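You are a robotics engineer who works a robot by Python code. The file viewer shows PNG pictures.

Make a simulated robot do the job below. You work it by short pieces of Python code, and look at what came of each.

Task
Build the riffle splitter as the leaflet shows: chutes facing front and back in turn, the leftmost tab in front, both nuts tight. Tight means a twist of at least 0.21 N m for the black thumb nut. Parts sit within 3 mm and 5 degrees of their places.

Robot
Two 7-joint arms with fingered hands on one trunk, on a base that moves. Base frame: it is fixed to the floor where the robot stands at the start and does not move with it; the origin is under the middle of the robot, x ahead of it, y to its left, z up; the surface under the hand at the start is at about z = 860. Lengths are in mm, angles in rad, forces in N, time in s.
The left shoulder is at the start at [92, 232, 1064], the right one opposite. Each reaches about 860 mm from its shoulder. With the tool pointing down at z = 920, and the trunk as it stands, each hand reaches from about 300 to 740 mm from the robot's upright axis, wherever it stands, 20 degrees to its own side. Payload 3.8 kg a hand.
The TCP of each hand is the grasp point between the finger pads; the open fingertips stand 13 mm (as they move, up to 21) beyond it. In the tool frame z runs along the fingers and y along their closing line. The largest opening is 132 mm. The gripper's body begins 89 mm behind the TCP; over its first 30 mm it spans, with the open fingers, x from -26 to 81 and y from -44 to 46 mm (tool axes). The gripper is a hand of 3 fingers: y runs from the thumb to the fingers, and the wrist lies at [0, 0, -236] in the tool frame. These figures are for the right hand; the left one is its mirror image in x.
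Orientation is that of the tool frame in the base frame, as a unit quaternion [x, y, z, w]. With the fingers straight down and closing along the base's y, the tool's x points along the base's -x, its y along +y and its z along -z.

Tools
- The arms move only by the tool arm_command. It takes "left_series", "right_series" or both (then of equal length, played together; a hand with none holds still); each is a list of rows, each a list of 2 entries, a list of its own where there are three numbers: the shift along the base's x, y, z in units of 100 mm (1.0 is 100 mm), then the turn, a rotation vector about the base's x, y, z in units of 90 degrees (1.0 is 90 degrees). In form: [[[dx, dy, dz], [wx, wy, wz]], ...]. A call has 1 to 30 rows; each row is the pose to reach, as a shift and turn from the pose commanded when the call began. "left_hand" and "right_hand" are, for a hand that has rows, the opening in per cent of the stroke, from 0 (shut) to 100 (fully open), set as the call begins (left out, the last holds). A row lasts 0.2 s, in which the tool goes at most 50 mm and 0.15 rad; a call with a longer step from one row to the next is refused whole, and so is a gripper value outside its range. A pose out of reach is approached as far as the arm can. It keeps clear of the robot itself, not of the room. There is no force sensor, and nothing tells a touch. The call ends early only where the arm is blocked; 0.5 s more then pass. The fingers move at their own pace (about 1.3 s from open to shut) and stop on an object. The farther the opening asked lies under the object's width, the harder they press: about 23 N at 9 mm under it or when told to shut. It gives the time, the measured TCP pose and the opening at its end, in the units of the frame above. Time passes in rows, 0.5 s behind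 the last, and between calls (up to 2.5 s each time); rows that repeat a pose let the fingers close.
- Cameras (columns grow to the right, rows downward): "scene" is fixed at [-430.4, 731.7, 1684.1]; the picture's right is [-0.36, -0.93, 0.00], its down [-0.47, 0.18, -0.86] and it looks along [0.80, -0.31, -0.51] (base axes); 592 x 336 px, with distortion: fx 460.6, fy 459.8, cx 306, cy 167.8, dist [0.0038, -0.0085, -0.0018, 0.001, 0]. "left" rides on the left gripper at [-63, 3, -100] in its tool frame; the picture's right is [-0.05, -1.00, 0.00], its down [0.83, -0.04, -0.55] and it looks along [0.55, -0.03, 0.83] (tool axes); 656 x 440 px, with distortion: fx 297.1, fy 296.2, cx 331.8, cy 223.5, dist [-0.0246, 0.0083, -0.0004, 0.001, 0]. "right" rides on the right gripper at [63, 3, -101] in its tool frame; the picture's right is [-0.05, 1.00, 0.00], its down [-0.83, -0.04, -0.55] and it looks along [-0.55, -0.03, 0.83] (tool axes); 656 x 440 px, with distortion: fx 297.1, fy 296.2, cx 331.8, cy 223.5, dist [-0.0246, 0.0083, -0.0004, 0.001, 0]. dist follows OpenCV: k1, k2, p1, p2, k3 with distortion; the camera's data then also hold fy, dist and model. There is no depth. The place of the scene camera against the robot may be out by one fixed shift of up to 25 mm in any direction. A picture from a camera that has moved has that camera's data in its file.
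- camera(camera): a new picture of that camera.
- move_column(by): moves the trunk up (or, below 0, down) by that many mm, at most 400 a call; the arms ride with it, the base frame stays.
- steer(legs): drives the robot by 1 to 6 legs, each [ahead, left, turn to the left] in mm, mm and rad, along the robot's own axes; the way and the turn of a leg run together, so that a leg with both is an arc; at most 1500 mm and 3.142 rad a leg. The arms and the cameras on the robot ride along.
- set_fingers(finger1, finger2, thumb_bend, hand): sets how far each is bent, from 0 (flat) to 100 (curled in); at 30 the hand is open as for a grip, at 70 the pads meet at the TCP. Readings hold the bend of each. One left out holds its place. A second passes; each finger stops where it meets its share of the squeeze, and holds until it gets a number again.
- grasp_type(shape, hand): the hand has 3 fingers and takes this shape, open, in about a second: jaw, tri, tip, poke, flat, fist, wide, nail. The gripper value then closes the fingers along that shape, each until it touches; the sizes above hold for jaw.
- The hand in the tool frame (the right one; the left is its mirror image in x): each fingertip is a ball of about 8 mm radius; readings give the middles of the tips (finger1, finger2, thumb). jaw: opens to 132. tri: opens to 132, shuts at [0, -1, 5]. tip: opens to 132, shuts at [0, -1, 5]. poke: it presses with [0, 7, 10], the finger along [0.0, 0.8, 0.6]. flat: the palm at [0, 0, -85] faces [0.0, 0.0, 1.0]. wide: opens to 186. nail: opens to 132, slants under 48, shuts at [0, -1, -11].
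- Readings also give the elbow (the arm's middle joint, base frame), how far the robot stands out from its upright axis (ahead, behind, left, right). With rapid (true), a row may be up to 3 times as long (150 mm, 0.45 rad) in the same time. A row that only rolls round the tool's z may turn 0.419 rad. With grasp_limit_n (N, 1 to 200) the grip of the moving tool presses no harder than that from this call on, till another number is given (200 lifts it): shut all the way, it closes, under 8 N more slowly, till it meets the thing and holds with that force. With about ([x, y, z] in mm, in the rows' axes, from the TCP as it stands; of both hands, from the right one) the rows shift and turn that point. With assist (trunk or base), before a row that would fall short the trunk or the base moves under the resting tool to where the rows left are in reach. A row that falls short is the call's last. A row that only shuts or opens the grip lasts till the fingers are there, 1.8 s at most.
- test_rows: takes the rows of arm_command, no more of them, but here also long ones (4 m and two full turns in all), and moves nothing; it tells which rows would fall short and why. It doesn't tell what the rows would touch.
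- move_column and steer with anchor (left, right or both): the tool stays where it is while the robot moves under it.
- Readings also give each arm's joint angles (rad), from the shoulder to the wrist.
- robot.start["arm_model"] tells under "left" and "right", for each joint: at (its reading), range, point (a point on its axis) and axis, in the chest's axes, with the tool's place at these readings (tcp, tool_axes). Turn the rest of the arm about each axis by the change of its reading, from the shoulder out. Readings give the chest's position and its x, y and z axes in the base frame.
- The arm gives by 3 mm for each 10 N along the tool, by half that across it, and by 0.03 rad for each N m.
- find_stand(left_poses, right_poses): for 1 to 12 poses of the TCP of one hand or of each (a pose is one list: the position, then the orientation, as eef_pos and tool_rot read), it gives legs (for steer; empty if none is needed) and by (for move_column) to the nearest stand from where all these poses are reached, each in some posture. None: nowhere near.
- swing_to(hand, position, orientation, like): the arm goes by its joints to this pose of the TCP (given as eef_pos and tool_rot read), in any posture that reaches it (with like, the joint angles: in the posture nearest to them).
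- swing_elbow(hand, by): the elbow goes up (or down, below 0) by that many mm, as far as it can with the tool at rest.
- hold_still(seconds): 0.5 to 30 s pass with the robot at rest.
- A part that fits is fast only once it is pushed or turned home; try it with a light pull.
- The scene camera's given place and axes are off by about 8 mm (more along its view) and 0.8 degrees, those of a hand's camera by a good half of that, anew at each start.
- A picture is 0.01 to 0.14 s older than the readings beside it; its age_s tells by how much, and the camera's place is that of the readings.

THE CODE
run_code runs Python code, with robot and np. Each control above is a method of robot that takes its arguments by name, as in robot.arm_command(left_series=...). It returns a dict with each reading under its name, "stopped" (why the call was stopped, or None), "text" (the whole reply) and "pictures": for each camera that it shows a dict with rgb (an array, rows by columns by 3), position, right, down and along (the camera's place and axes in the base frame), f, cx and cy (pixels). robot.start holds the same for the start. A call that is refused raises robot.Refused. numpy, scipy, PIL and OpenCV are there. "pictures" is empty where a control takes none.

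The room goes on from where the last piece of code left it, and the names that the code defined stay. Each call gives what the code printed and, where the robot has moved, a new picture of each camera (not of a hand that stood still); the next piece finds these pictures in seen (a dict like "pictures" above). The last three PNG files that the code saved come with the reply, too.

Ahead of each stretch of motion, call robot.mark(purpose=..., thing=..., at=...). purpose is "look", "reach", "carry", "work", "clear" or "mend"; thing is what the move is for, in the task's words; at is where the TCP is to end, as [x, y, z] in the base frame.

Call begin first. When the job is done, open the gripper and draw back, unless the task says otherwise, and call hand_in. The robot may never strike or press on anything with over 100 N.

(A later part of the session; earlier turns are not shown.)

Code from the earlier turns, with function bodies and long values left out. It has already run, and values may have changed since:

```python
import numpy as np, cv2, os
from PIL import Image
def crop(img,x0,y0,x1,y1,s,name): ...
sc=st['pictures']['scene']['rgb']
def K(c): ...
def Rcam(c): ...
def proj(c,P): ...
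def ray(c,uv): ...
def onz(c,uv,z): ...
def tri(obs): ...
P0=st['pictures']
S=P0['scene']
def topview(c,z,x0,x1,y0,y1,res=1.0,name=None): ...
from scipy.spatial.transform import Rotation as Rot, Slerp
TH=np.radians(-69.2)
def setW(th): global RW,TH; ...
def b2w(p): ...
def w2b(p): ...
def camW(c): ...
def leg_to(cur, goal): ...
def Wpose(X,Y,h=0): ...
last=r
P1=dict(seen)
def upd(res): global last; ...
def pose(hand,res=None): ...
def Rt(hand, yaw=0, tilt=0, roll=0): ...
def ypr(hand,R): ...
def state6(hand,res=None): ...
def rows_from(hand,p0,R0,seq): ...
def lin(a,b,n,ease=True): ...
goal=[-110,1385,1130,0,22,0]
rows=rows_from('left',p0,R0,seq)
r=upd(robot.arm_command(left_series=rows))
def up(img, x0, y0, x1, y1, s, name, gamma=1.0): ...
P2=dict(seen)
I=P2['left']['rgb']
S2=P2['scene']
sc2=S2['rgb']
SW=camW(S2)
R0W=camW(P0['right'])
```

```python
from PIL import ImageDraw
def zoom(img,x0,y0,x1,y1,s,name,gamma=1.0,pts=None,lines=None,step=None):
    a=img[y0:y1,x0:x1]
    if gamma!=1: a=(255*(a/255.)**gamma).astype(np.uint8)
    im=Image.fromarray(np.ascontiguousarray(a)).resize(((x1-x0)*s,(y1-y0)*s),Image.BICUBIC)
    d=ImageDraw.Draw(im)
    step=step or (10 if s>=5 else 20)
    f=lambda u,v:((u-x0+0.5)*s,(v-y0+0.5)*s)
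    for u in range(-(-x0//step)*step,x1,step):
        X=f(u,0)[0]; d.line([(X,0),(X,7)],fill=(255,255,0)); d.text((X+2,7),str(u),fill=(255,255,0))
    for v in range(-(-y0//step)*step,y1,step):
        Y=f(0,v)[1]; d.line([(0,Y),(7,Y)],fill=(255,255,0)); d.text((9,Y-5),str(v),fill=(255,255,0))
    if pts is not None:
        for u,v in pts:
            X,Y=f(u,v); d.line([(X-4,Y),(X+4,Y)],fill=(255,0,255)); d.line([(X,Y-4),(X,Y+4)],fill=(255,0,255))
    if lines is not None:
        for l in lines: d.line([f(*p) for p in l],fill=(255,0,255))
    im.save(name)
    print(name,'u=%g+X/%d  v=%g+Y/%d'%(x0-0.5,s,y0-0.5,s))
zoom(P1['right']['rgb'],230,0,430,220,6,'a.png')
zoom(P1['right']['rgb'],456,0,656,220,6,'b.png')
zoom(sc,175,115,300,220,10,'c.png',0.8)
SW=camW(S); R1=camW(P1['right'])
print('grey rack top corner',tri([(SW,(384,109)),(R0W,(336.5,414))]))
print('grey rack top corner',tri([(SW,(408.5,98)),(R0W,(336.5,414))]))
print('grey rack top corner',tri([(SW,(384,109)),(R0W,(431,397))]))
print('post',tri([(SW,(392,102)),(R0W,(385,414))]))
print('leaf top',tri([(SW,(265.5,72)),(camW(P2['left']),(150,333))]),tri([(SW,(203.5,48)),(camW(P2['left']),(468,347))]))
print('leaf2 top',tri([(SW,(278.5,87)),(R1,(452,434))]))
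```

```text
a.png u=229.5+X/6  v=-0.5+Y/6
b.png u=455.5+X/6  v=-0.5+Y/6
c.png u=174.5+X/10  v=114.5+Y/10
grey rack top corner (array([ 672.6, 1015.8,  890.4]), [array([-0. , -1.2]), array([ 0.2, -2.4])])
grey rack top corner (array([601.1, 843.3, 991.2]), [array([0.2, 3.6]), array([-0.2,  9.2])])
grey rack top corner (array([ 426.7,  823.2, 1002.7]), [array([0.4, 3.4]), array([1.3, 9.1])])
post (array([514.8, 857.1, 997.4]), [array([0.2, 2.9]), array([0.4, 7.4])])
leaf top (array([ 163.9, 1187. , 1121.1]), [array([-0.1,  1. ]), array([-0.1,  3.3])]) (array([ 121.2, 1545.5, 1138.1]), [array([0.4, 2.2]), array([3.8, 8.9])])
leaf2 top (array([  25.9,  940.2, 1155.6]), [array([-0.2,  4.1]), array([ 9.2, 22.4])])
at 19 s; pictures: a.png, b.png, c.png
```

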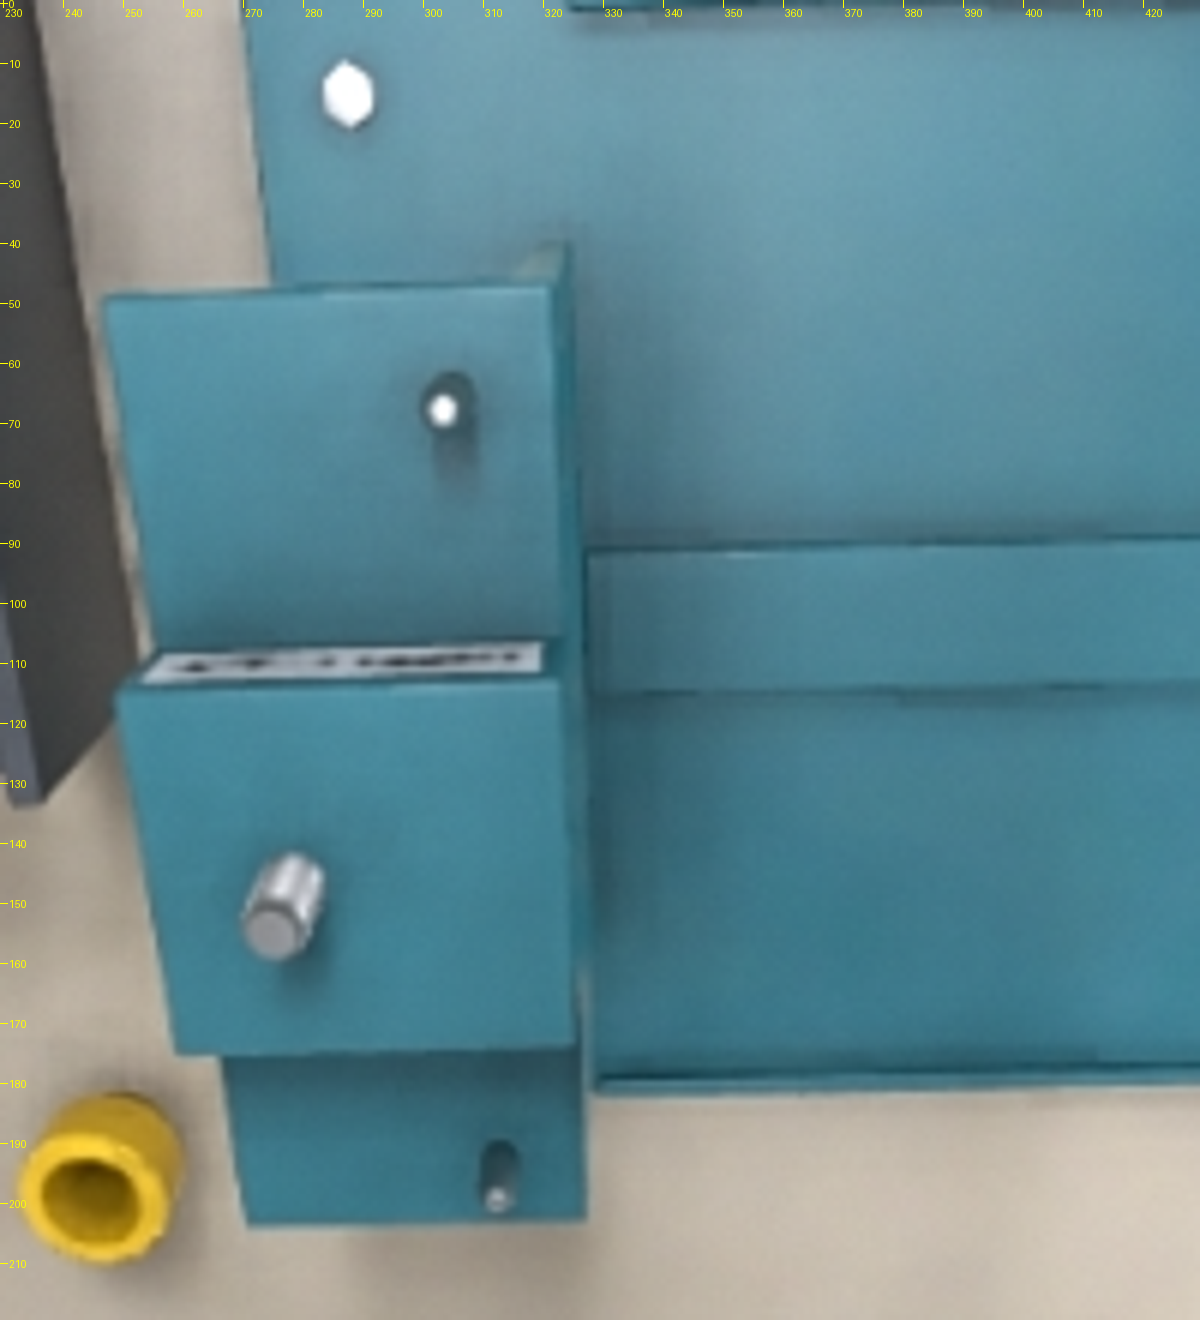

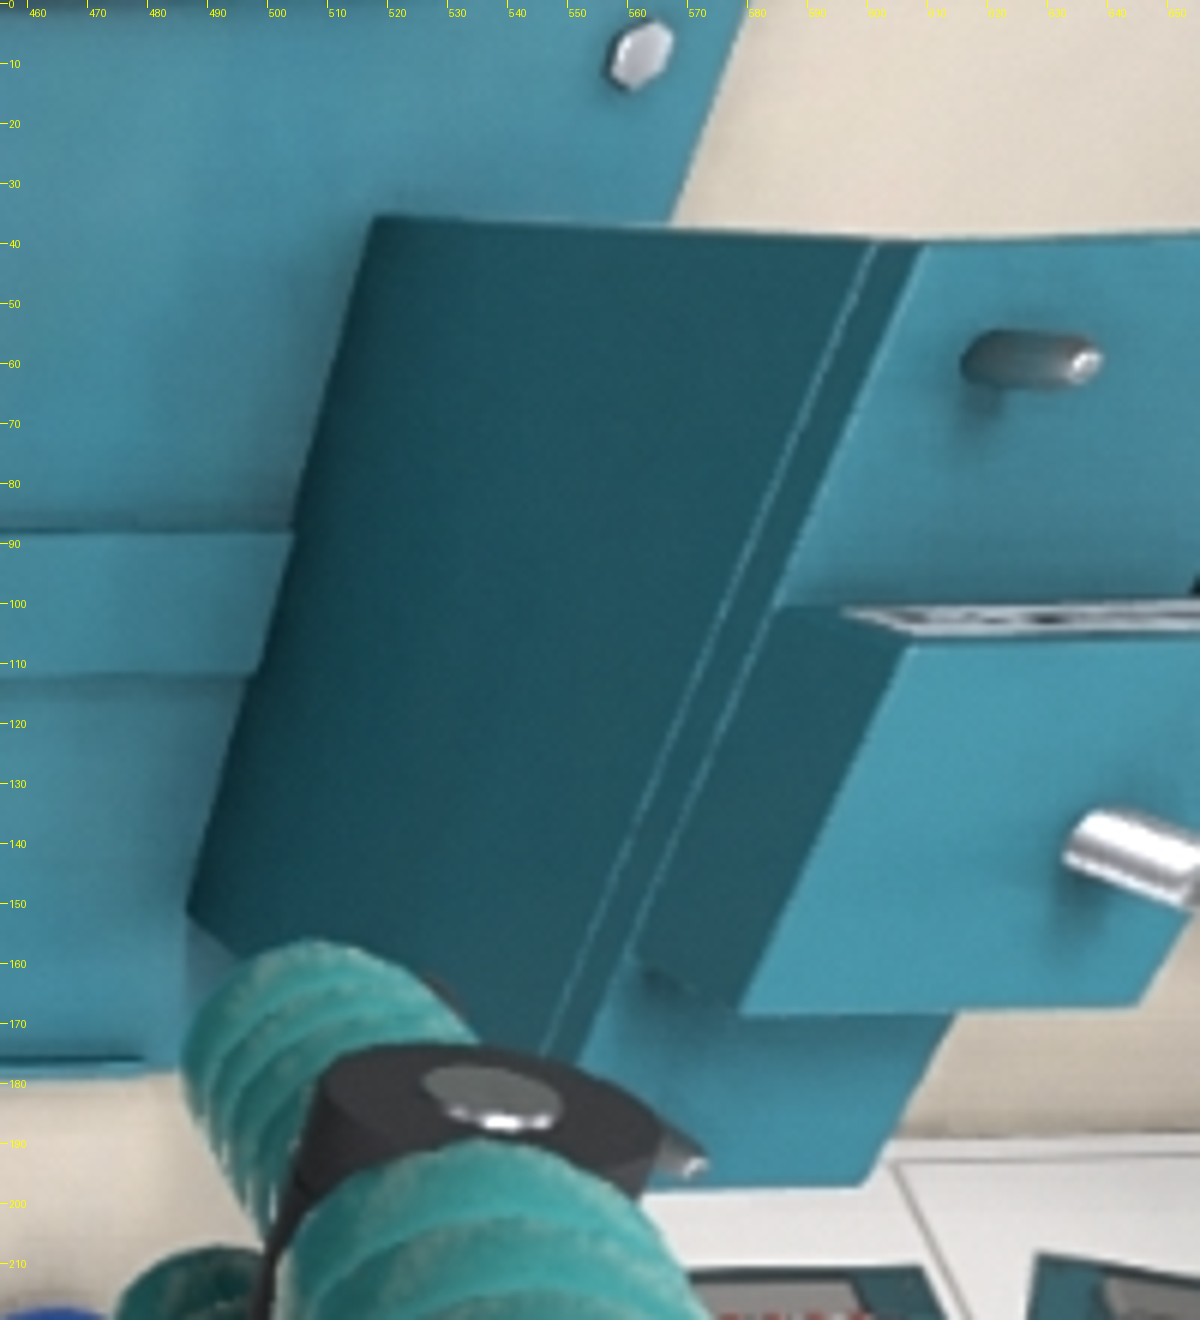

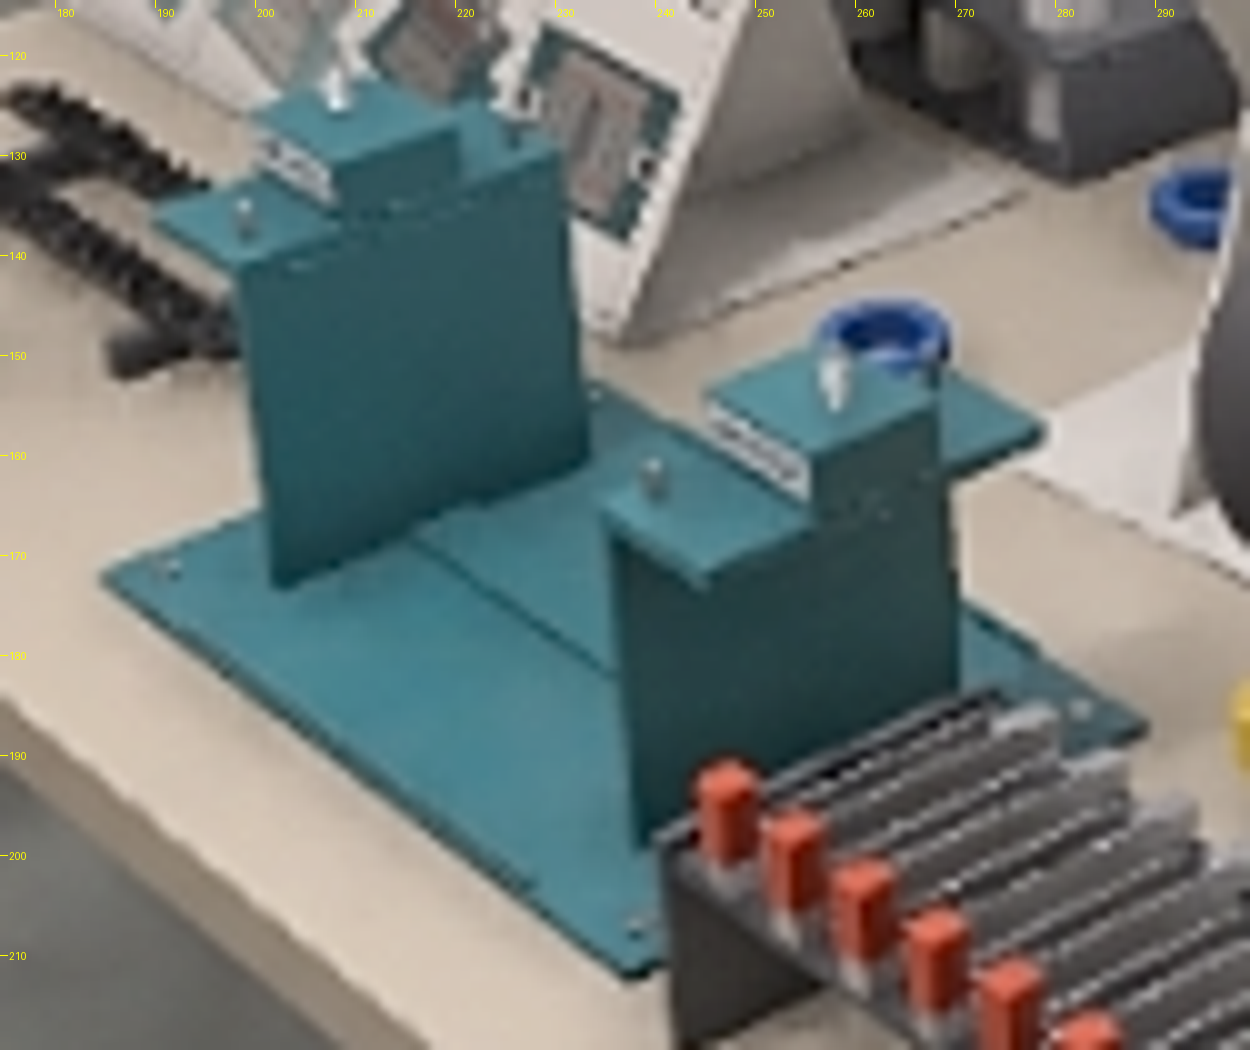

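```python
from scipy.optimize import least_squares
PICS={}   # id -> (camera name, camera data in W)
def addpic(i,name,c): PICS[i]=(name,camW(c))
addpic('s0','scene',P0['scene']); addpic('r0','right',P0['right']); addpic('l0','left',P0['left'])
addpic('r1','right',P1['right']); addpic('l1','left',P1['left']); addpic('l2','left',P2['left']); addpic('s2','scene',P2['scene'])
PAR={}; PRI={}
def par(k,v,sd=None):
    if k not in PAR: PAR[k]=float(v)
    if sd is not None: PRI[k]=(float(v),sd)
for cam,(st_,sr_) in dict(scene=(18,0.014),left=(3.5,0.007),right=(3.5,0.007)).items():
    for i in range(3): par(f'{cam}_t{i}',0,st_); par(f'{cam}_r{i}',0,sr_)
for k,v in dict(cx=-140,cy=970,cyaw=0,A=100,B=155,zbase=865,ab_=85,bb_=140,zbolt=868,bi=100,at=62,zs=990,bo=150,ak=25,zk=1015,bs=132,zst=1035,ap=50,bp=110,zp=1003,ar=13,zr=870).items(): par(k,v,30 if k!='cyaw' else 0.1)
PRI['zbase']=(865,4)
def SP(p,a,b,z):
    c,s=np.cos(p['cyaw']),np.sin(p['cyaw'])
    return np.array([p['cx']+c*a-s*b,p['cy']+s*a+c*b,z])
DEF={}
for fa,sa in (('F',-1),('B',1)):
  for fb,sb in (('R',-1),('L',1)):
    n=fa+fb
    DEF['base'+n]=lambda p,sa=sa,sb=sb:SP(p,sa*p['A'],sb*p['B'],p['zbase'])
    DEF['bolt'+n]=lambda p,sa=sa,sb=sb:SP(p,sa*p['ab_'],sb*p['bb_'],p['zbolt'])
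    DEF['foot'+n]=lambda p,sa=sa,sb=sb:SP(p,sa*p['at'],sb*p['bi'],p['zbase'])
    DEF['shi'+n]=lambda p,sa=sa,sb=sb:SP(p,sa*p['at'],sb*p['bi'],p['zs'])
    DEF['sho'+n]=lambda p,sa=sa,sb=sb:SP(p,sa*p['at'],sb*p['bo'],p['zs'])
    DEF['bki'+n]=lambda p,sa=sa,sb=sb:SP(p,sa*p['ak'],sb*p['bi'],p['zk'])
    DEF['bko'+n]=lambda p,sa=sa,sb=sb:SP(p,sa*p['ak'],sb*p['bo'],p['zk'])
    DEF['pin'+n]=lambda p,sa=sa,sb=sb:SP(p,sa*p['ap'],sb*p['bp'],p['zp'])
    DEF['pin0'+n]=lambda p,sa=sa,sb=sb:SP(p,sa*p['ap'],sb*p['bp'],p['zs'])
    DEF['rib'+n]=lambda p,sa=sa,sb=sb:SP(p,sa*p['ar'],sb*p['bi'],p['zr'])
for fb,sb in (('R',-1),('L',1)):
    DEF['stud'+fb]=lambda p,sb=sb:SP(p,0,sb*p['bs'],p['zst'])
    DEF['stud0'+fb]=lambda p,sb=sb:SP(p,0,sb*p['bs'],p['zk'])
def free(n,xyz,sd=(100,100,100)):
    for i in range(3): par(f'{n}.{i}',xyz[i],sd[i])
    DEF[n]=lambda p,n=n:np.array([p[n+'.0'],p[n+'.1'],p[n+'.2']])
OBS={}
def obs(pic,d,sd=0.6,off=(0,0),s=1):
    for n,uv in d.items(): OBS[(pic,n)]=(np.array(uv,float)/s+np.array(off),sd)
    if PICS[pic][0]!='scene':
        for i in range(3): par(f'{pic}_t{i}',0,0.4); par(f'{pic}_r{i}',0,0.0015)
def cal(pic,p=None):
    p=p or PAR
    name,c=PICS[pic] if isinstance(pic,str) else pic
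    t=np.array([p[f'{name}_t{i}'] for i in range(3)]); w=np.array([p[f'{name}_r{i}'] for i in range(3)])
    if isinstance(pic,str) and f'{pic}_t0' in p:
        t=t+[p[f'{pic}_t{i}'] for i in range(3)]; w=w+[p[f'{pic}_r{i}'] for i in range(3)]
    Rn=Rcam(c); Rr=Rot.from_rotvec(w).as_matrix().T@Rn
    d=dict(c); d['position']=c['position']+Rn.T@t; d['right'],d['down'],d['along']=Rr
    return d
EXTRA=[]
def solve(show=1.5):
    keys=list(PAR); bypic={}
    for (pic,n),(uv,sd) in OBS.items(): bypic.setdefault(pic,[]).append((n,uv,sd))
    sc_=np.array([PRI[k][1] for k in keys]); mu=np.array([PRI[k][0] for k in keys])
    def res(x):
        p=dict(zip(keys,x)); out=[]
        for pic,l in bypic.items():
            c=cal(pic,p); e=proj(c,[DEF[n](p) for n,_,_ in l])-np.array([u for _,u,_ in l])
            e=e/np.array([s for _,_,s in l])[:,None]
            e=e/(1+(e/3)**2)**0.25
            out.append(e.ravel())
        for f in EXTRA: out.append(np.atleast_1d(f(p)).ravel())
        out.append((x-mu)/sc_)
        return np.concatenate(out)
    s=least_squares(res,np.array([PAR[k] for k in keys]),x_scale=sc_,max_nfev=30)
    PAR.update(zip(keys,s.x))
    global SD
    SD=dict(zip(keys,np.sqrt(np.diag(np.linalg.inv(s.jac.T@s.jac)))))
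    for (pic,n),(uv,sd) in OBS.items():
        e=proj(cal(pic),DEF[n](PAR))[0]-uv
        if np.abs(e).max()>show: print('  res',pic,n,e)
    print('cost',round(s.cost,1),'n',2*len(OBS))
def show(*ks): print(', '.join(f'{k}={PAR[k]:.{4 if ("_r" in k or "yaw" in k) else 1}f}±{SD[k]:.{4 if ("_r" in k or "yaw" in k) else 1}f}' for k in ks))
def showcam(*cs):
    for c in cs: show(*[f'{c}_t{i}' for i in range(3)],*[f'{c}_r{i}' for i in range(3)])
obs('r1',dict(boltFR=(349,95),footFR=(570,242),shiFR=(551,287),shoFR=(103,297),shoBR=(245,1226),shiBR=(587,1221),bkoFR=(118,690),bkiFR=(560,680),bkoBR=(176,1055),bkiBR=(574,1046),studR=(274,931),stud0R=(297,880),pinFR=(443,410),pinBR=(497,1198),ribFR=(588,551),ribBR=(590,692)),off=(229.5,-.5),s=6)
obs('r1',dict(boltFL=(643,55),footFL=(373,215),footBL=(188,912),shiFL=(926,243),bkiFL=(911,648),bkiBL=(740,1015),bkoBL=(1138,1004),shoBL=(864,1186),pinFL=(1085,364),pin0FL=(992,360),pinBL=(694,1165),stud0L=(1103,843),ribFL=(294,534),ribBL=(259,673)),off=(455.5,-.5),s=6)
obs('s0',dict(baseFL=(101,573),baseFR=(635,972),baseBR=(1148,725),boltFL=(171,568),boltFR=(637,922),boltBR=(1080,708),boltBL=(596,394),footFL=(275,590),footBL=(590,462),shoFL=(155,218),shiFL=(237,265),shiBL=(560,148),bkiFL=(332,165),bkiBL=(458,122),bkoFL=(250,115),shiFR=(603,505),shoFR=(700,572),shoBR=(1045,425),bkiFR=(705,395),bkoFR=(812,455),bkoBR=(940,402),studR=(833,357),studL=(335,68),pinFR=(653,463),pinFL=(243,203)),off=(174.5,114.5),s=10)
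obs('l1',dict(boltFL=(481.7,45.7),baseFL=(456,63)),1.0)
obs('l2',dict(boltBL=(54,26),baseBL=(81.5,39)),1.0)
par('zt',860,3)
for n,xy in dict(tBR=(637,355),nut2=(281,517),hopH=(382,432),star2=(570,420),hopBR=(428,465),hopFR=(333,463),hopBL=(421,657),hopFL=(329,656)).items(): free(n,(*xy,880))
obs('s2',dict(tBR=(1297,468),nut2=(492,596),hopH=(822,610),star2=(1082,428),hopBR=(824,430),hopFR=(697,514),hopBL=(416,268),hopFL=(290,345)),off=(359.5,109.5),s=8)
obs('r0',dict(nut2=(788,289),hopH=(497,193),star2=(107,346),hopBR=(431,361),hopFR=(666,268),hopBL=(589,659),hopFL=(773,606)),off=(199.5,79.5),s=3)
obs('r0',dict(tBR=(166,167.5)),1.0)
EXTRA.append(lambda p:[(p['tBR.2']-p['zt'])/0.5,(p['zbase']-p['zt']-5)/2,(p['hopH.2']-p['zt']-3)/2])
solve()
show(*'cx cy cyaw A B zbase zt ab_ bb_ zbolt bi at zs bo ak zk bs zst ap bp zp ar zr'.split()); showcam('scene','left','right')
for n in 'tBR nut2 hopH star2 hopBR hopFR hopBL hopFL'.split(): print(n,DEF[n](PAR))
SC=cal('s2'); R0c=cal('r0')
print('grey rack',tri([(SC,(408.5,98)),(R0c,(336.5,414))]),tri([(SC,(384,109)),(R0c,(431,397))]))
g=tri([(SC,(392,102)),(R0c,(385,414))]); print(g)
def height(c,uv,xy):
    d=ray(c,uv)[0]; t=np.dot(np.array(xy)-c['position'][:2],d[:2])/np.dot(d[:2],d[:2]); return c['position']+t*d
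print('post top',height(SC,(393,84.5),g[0][:2]))
print('leaf1 top',tri([(SC,(203.5,48)),(cal('l2'),(468,347))]))
```

```text
cost 22.6 n 150
cx=-139.5±1.5, cy=956.9±1.9, cyaw=-0.0014±0.0047, A=100.4±0.8, B=155.5±1.2, zbase=864.8±2.0, zt=859.6±2.1, ab_=86.0±0.5, bb_=137.8±0.7, zbolt=867.6±2.1, bi=101.3±0.6, at=63.5±0.4, zs=988.8±2.0, bo=154.5±0.8, ak=23.5±0.2, zk=1011.8±2.0, bs=136.1±0.8, zst=1028.7±2.2, ap=51.9±0.3, bp=114.2±0.7, zp=1002.0±2.0, ar=12.8±0.3, zr=867.5±2.2
scene_t0=5.8±8.3, scene_t1=4.5±6.4, scene_t2=-2.4±5.1, scene_r0=-0.0110±0.0041, scene_r1=0.0038±0.0050, scene_r2=0.0025±0.0023
left_t0=0.5±2.4, left_t1=1.4±2.4, left_t2=0.9±2.9, left_r0=-0.0027±0.0059, left_r1=0.0007±0.0055, left_r2=-0.0007±0.0059
right_t0=1.3±2.1, right_t1=-1.1±1.7, right_t2=-1.0±2.5, right_r0=-0.0011±0.0021, right_r1=0.0041±0.0033, right_r2=-0.0033±0.0041
tBR [634.7 355.4 859.5]
nut2 [277.  518.4 871.5]
hopH [379.7 430.5 862.4]
star2 [561.5 420.5 880.1]
hopBR [426.9 468.2 911.7]
hopFR [329.2 465.4 913.2]
hopBL [418.7 666.  911.3]
hopFL [323.8 663.5 912.5]
grey rack (array([583.5, 814.5, 991.7]), [array([0. , 0.3]), array([-0. ,  0.8])]) (array([ 418.3,  801.4, 1000. ]), [array([0., 0.]), array([0. , 0.2])])
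(array([502. , 830.9, 996.4]), [array([-0. , -0.4]), array([-0. , -1.1])])
post top [ 500.4  833.2 1064.2]
leaf1 top (array([ 136.8, 1550.2, 1122.9]), [array([-0.2, -1.3]), array([-2.1, -4.7])])
at 19 s; pictures: none, as the robot has not moved
```

```python
def base(res=None):
    x,y,h=(res or last)['robot x, y, heading']
    p=b2w([x,y,0]); hh=np.degrees(h-TH); hh=(hh+90)%360-90
    return np.array([p[0],p[1],hh])
def ypr(hand,R):
    B=np.diag([-1.,1,-1]) if hand=='right' else np.diag([1.,-1,-1])
    a=Rot.from_matrix(R@B.T).as_euler('ZYX',degrees=True)
    h=base()[2]; y=a[0]-h
    y=(y+60)%360-60 if hand=='right' else (y+300)%360-300
    return np.array([y+h,-a[1],a[2]])
def path(s0,wps,vr=7.5,blend=0.6,n=None):
    # wps: list of (six numbers, mm per row); corners are rounded; returns the poses of the rows
    P=[np.array(s0,float)]; T=[0.]
    for w in wps:
        g,v=w[0],w[1]; g=np.array(g,float); d=g-P[-1]
        vv=w[2] if len(w)>2 else vr
        T.append(T[-1]+max(np.linalg.norm(d[:3])/v,np.linalg.norm(d[3:])/vv,1e-3)); P.append(g)
    P=np.array(P);T=np.array(T)
    N=int(np.ceil(T[-1]+2*blend-1e-6))
    if n: N=max(N,n)
    t=-blend+(T[-1]+2*blend)*np.arange(1,N+1)/N
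    offs=np.linspace(-blend,blend,15) if blend>0 else np.zeros(1)
    return [np.array([np.interp(u+offs,T,P[:,k]).mean() for k in range(6)]) for u in t]
LOG=[]
def move(left=None,right=None,lh=None,rh=None,test=False,blend=0.6,quiet=False,hold=0,**kw):
    W={h:w for h,w in (('left',left),('right',right)) if w is not None}
    seqs={h:path(state6(h),w,blend=blend) for h,w in W.items()}
    N=max(len(s) for s in seqs.values())
    if kw.pop('sync',True): seqs={h:path(state6(h),w,blend=blend,n=N) for h,w in W.items()}
    seqs={h:s+[s[-1]]*(N-len(s)+hold) for h,s in seqs.items()}; N+=hold
    ref={h:pose(h) for h in W}
    k=int(np.ceil(N/30)); cuts=np.linspace(0,N,k+1).round().astype(int)
    for a,b in zip(cuts[:-1],cuts[1:]):
        args={h+'_series':rows_from(h,*ref[h],seqs[h][a:b]) for h in W}
        if test:
            args={h+'_series':rows_from(h,*pose(h),[seqs[h][i] for i in np.unique(np.linspace(0,N-1,min(N,30)).round().astype(int))]) for h in W}
            t=robot.test_rows(**args); print('test',N,'rows:',t['text'].split('\nleft fingertips')[0].split('\nright fingertips')[0]); return t
        if a==0:
            if lh is not None: args['left_hand']=lh
            if rh is not None: args['right_hand']=rh
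        res=upd(robot.arm_command(**args,**kw))
        if res['stopped']: print('STOPPED',res['stopped']); print(res['text']); break
        ref={h:(seqs[h][b-1][:3],Rt(h,*seqs[h][b-1][3:])) for h in W}
    if not quiet:
        for h in W: print(h,N,'rows',state6(h),'err',state6(h)-seqs[h][-1],'open',last[h+'_opening'],'t',last['time_s'])
    return last
def mark(purpose,thing,at): robot.mark(purpose=purpose,thing=thing,at=[float(v) for v in w2b(at[:3])])
def drive(*goals):
    cur=list(last['robot x, y, heading']); cur[2]=TH+np.radians(base()[2]); legs=[]
    for X,Y,h in goals:
        g=Wpose(X,Y,np.radians(h)); legs.append(leg_to(cur,g)); cur=g
    res=upd(robot.steer(legs=legs))
    print('base',base(),'stopped',res['stopped'],res['text'].split('\n')[-1],'t',res['time_s'])
    return res
def rel(a,l,z,yaw=0,tilt=0,b=None):
    X,Y,h=base() if b is None else b; c,s=np.cos(np.radians(h)),np.sin(np.radians(h))
    return [X+c*a-s*l,Y+s*a+c*l,z,h+yaw,tilt,0]
gl=rel(490,340,1160,-90); gr=rel(400,-330,1160,0)
print(gl,gr)
move(left=[(gl,45)],right=[(gr,45)],test=True)
# check the driving path against the table
def legpts(a,b,n=12):
    a=np.array([a[0],a[1],np.radians(a[2])]);b=np.array([b[0],b[1],np.radians(b[2])])
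    v=leg_to(a,b); p=a.copy(); out=[]
    for i in range(n*10):
        h=p[2]+v[2]/n/20; p=p+np.array([np.cos(h)*v[0]-np.sin(h)*v[1],np.sin(h)*v[0]+np.cos(h)*v[1],v[2]])/n/10
        if i%10==9: out.append(p.copy())
    return np.array(out)
def tdist(p): return np.hypot(max(-315-p[0],0,p[0]-635),max(355-p[1],0,p[1]-1560))
route=[(-660,330,0),(-290,0,90),(610,0,90),(985,380,180),(965,1130,180)]
a=base()
for b in route:
    q=legpts(a,b); print(b,[int(tdist(p)) for p in q]); a=b
```

```text
[np.float64(-150.11797202413885), np.float64(1441.3329082043801), 1160, np.float64(-88.92468184105488), 0, 0] [np.float64(-227.5284058332352), np.float64(769.7618957734628), 1160, np.float64(1.075318158945123), 0, 0]
test 14 rows: right hand would fall short: row 10, 11, 12, 13, 14 (row 10: joint 1, 6 at its end (1 is at the shoulder); short by 13.0 mm and 0.0 rad; another posture of the arm reaches the last pose; with assist the robot looks for a place from which the rows are in reach)
(-660, 330, 0) [320, 322, 323, 325, 327, 330, 332, 334, 337, 339, 342, 345]
(-290, 0, 90) [346, 347, 348, 349, 350, 351, 351, 352, 353, 354, 355, 355]
(610, 0, 90) [355, 355, 355, 355, 355, 355, 355, 355, 355, 355, 355, 355]
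(985, 380, 180) [352, 349, 346, 344, 342, 342, 342, 342, 343, 345, 347, 350]
(965, 1130, 180) [348, 346, 345, 343, 341, 340, 338, 336, 335, 333, 331, 330]
at 19 s; pictures: scene
```

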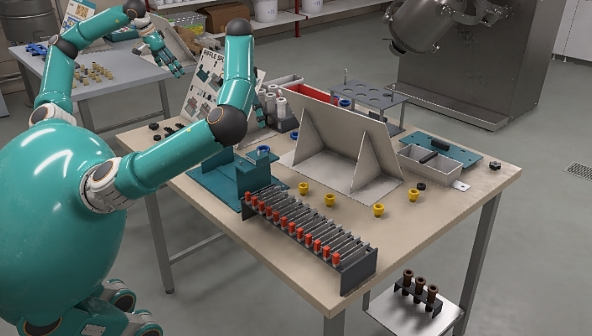

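```python
mark('reach','pans at the back of the table',[345,830,900])
move(left=[(rel(480,330,1150,-90),45)])
drive((-660,330,0),(-290,0,90),(610,0,90),(985,380,180),(965,1130,180))
print(state6('left'),state6('right'))
```

```text
left 14 rows [-159.4 1429.4 1148.5  -89.2    0.3    0.2] err [ 0.5 -1.8 -1.5 -0.3  0.3  0.2] open 131.9 t 22.3
base [ 946.9 1152.3  181.5] stopped None cut short: leg 2, 4 t 53.9
[ 478.   808.1 1147.9   91.2   -0.    -0.1] [ 467.4 1381.4 1130.2  181.5    0.1    0.1]
at 54 s; pictures: scene, right, left
```

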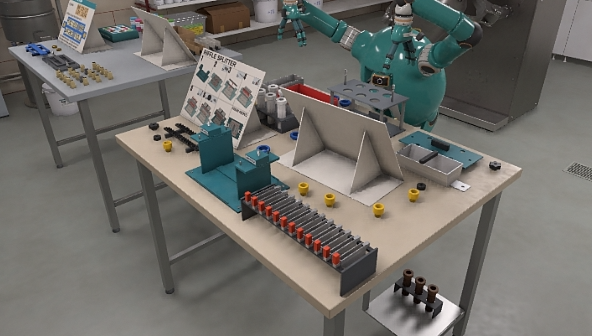

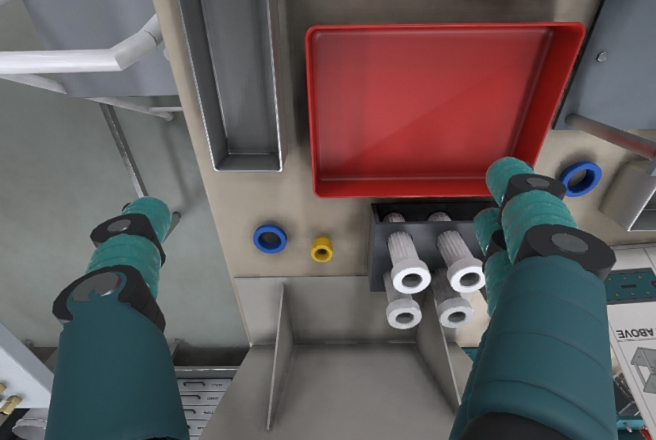

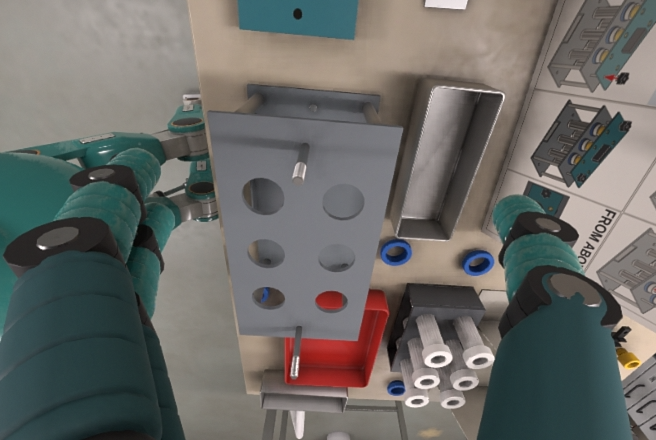

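```python
P3=dict(seen)
addpic('l3','left',P3['left']); addpic('r3','right',P3['right']); addpic('s3','scene',P3['scene'])
zoom(P3['left']['rgb'],370,60,530,260,7,'a.png',0.8)
zoom(P3['right']['rgb'],165,0,325,200,7,'b.png',0.8)
zoom(P0['right']['rgb'],410,285,510,400,10,'c.png',0.8)
```

```text
a.png u=369.5+X/7  v=59.5+Y/7
b.png u=164.5+X/7  v=-0.5+Y/7
c.png u=409.5+X/10  v=284.5+Y/10
at 54 s; pictures: a.png, b.png, c.png
```

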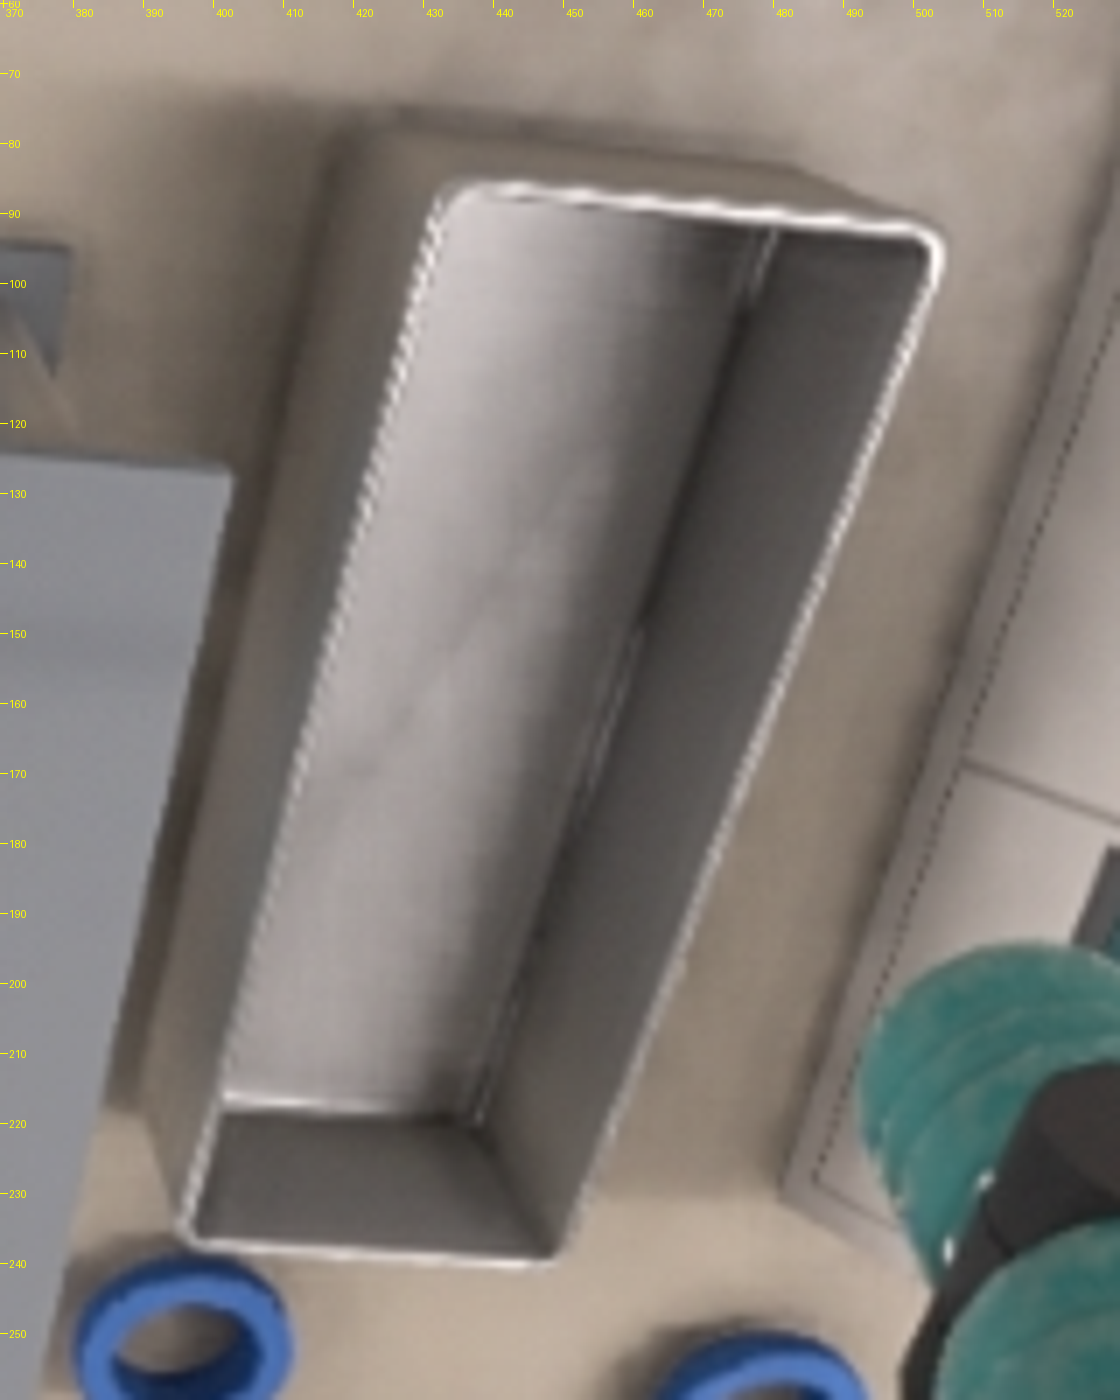

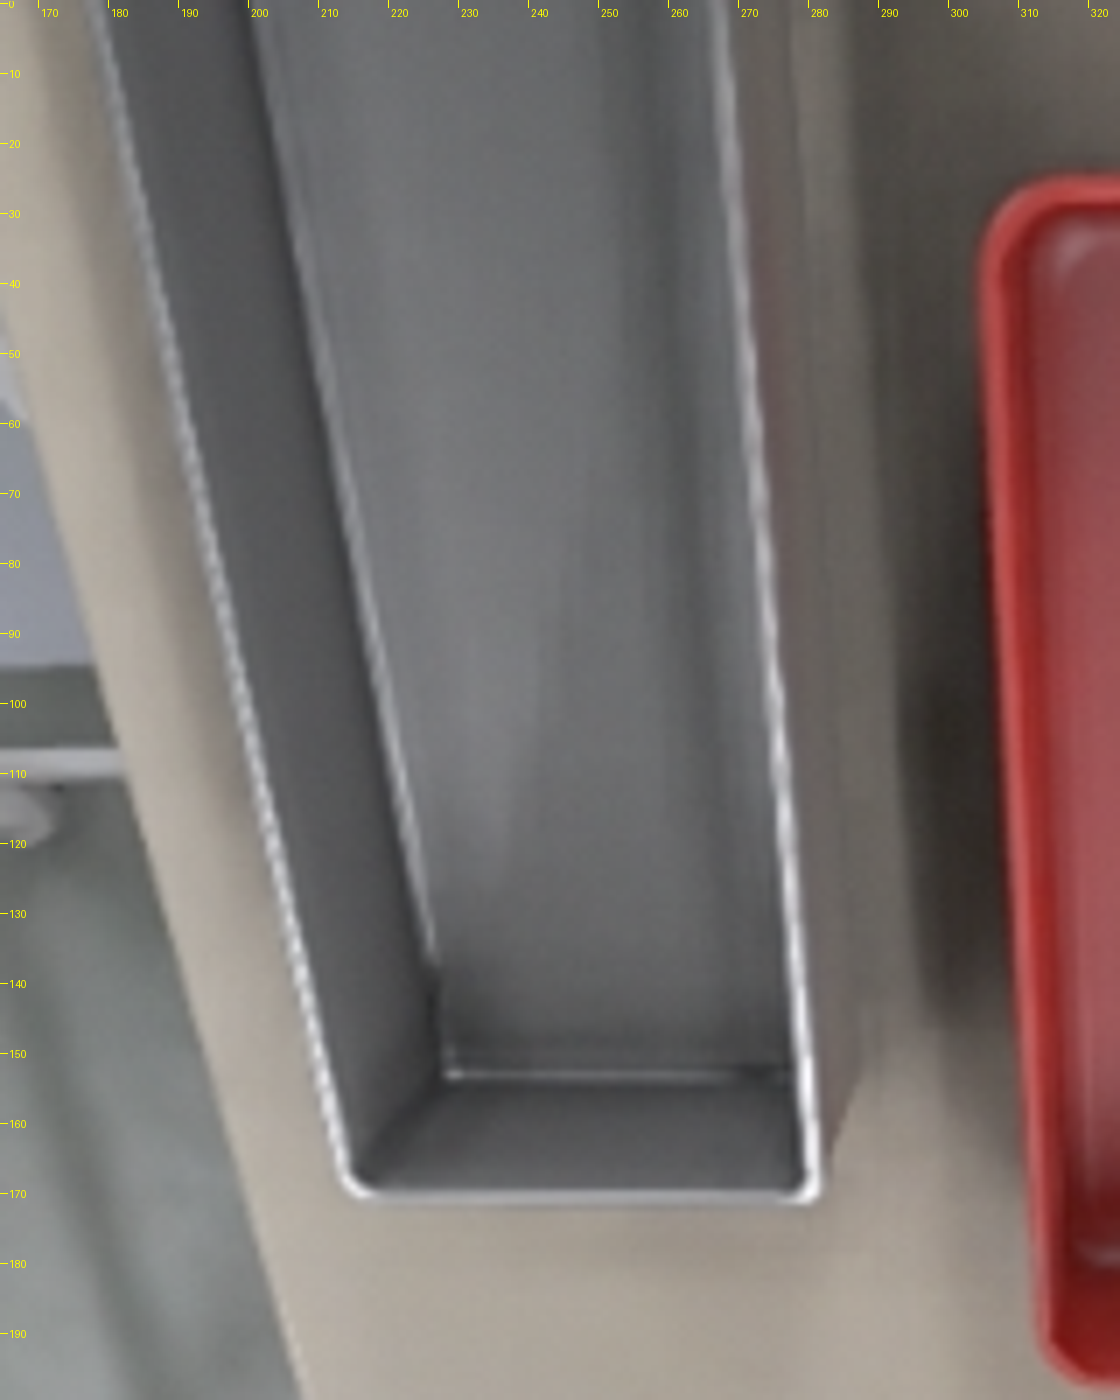

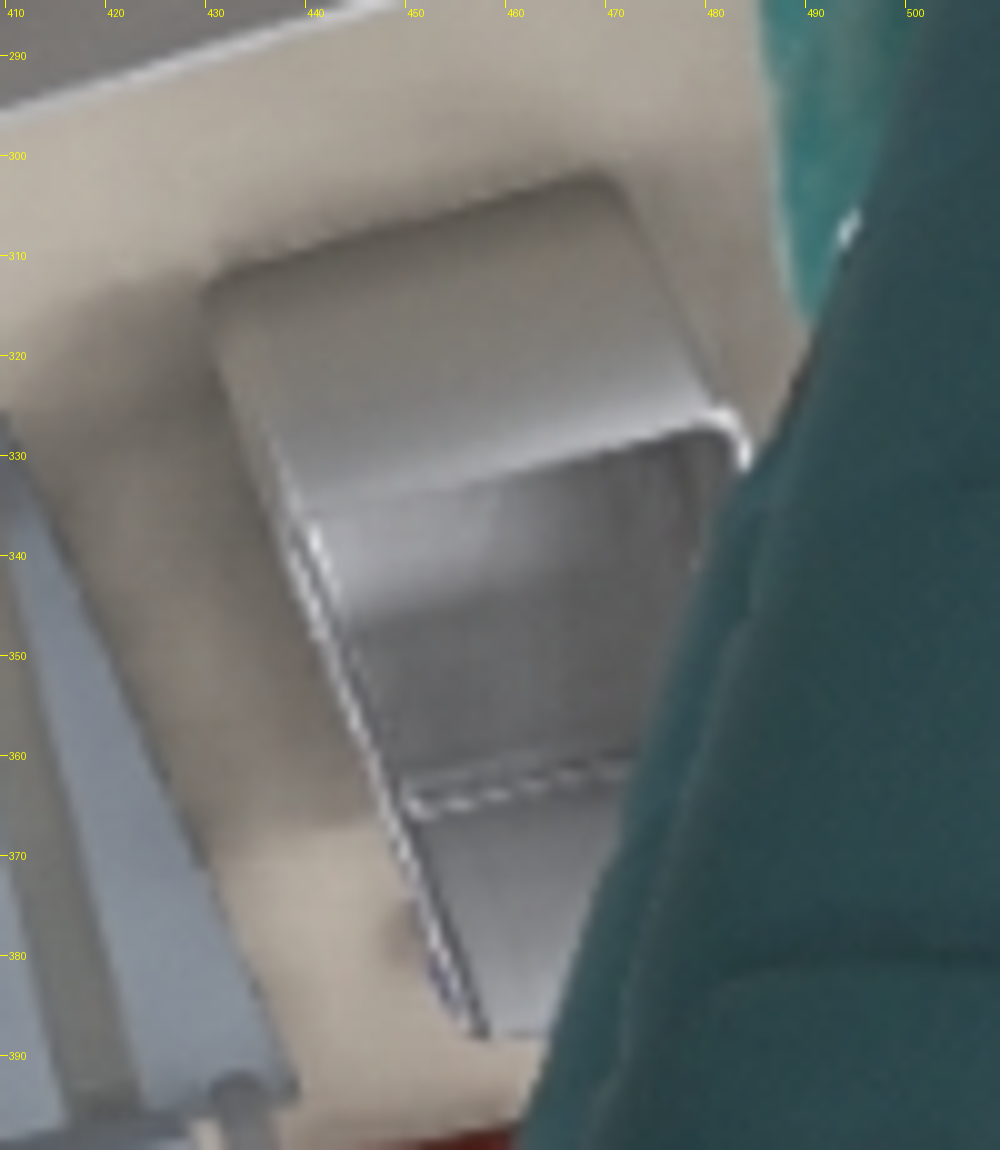

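```python
zoom(P3['left']['rgb'],230,320,430,440,7,'a.png',0.8)
zoom(P3['scene']['rgb'],255,65,355,125,14,'b.png',0.8)
zoom(P3['right']['rgb'],536,90,656,260,8,'c.png',0.8)
```

```text
a.png u=229.5+X/7  v=319.5+Y/7
b.png u=254.5+X/14  v=64.5+Y/14
c.png u=535.5+X/8  v=89.5+Y/8
at 54 s; pictures: a.png, b.png, c.png
```

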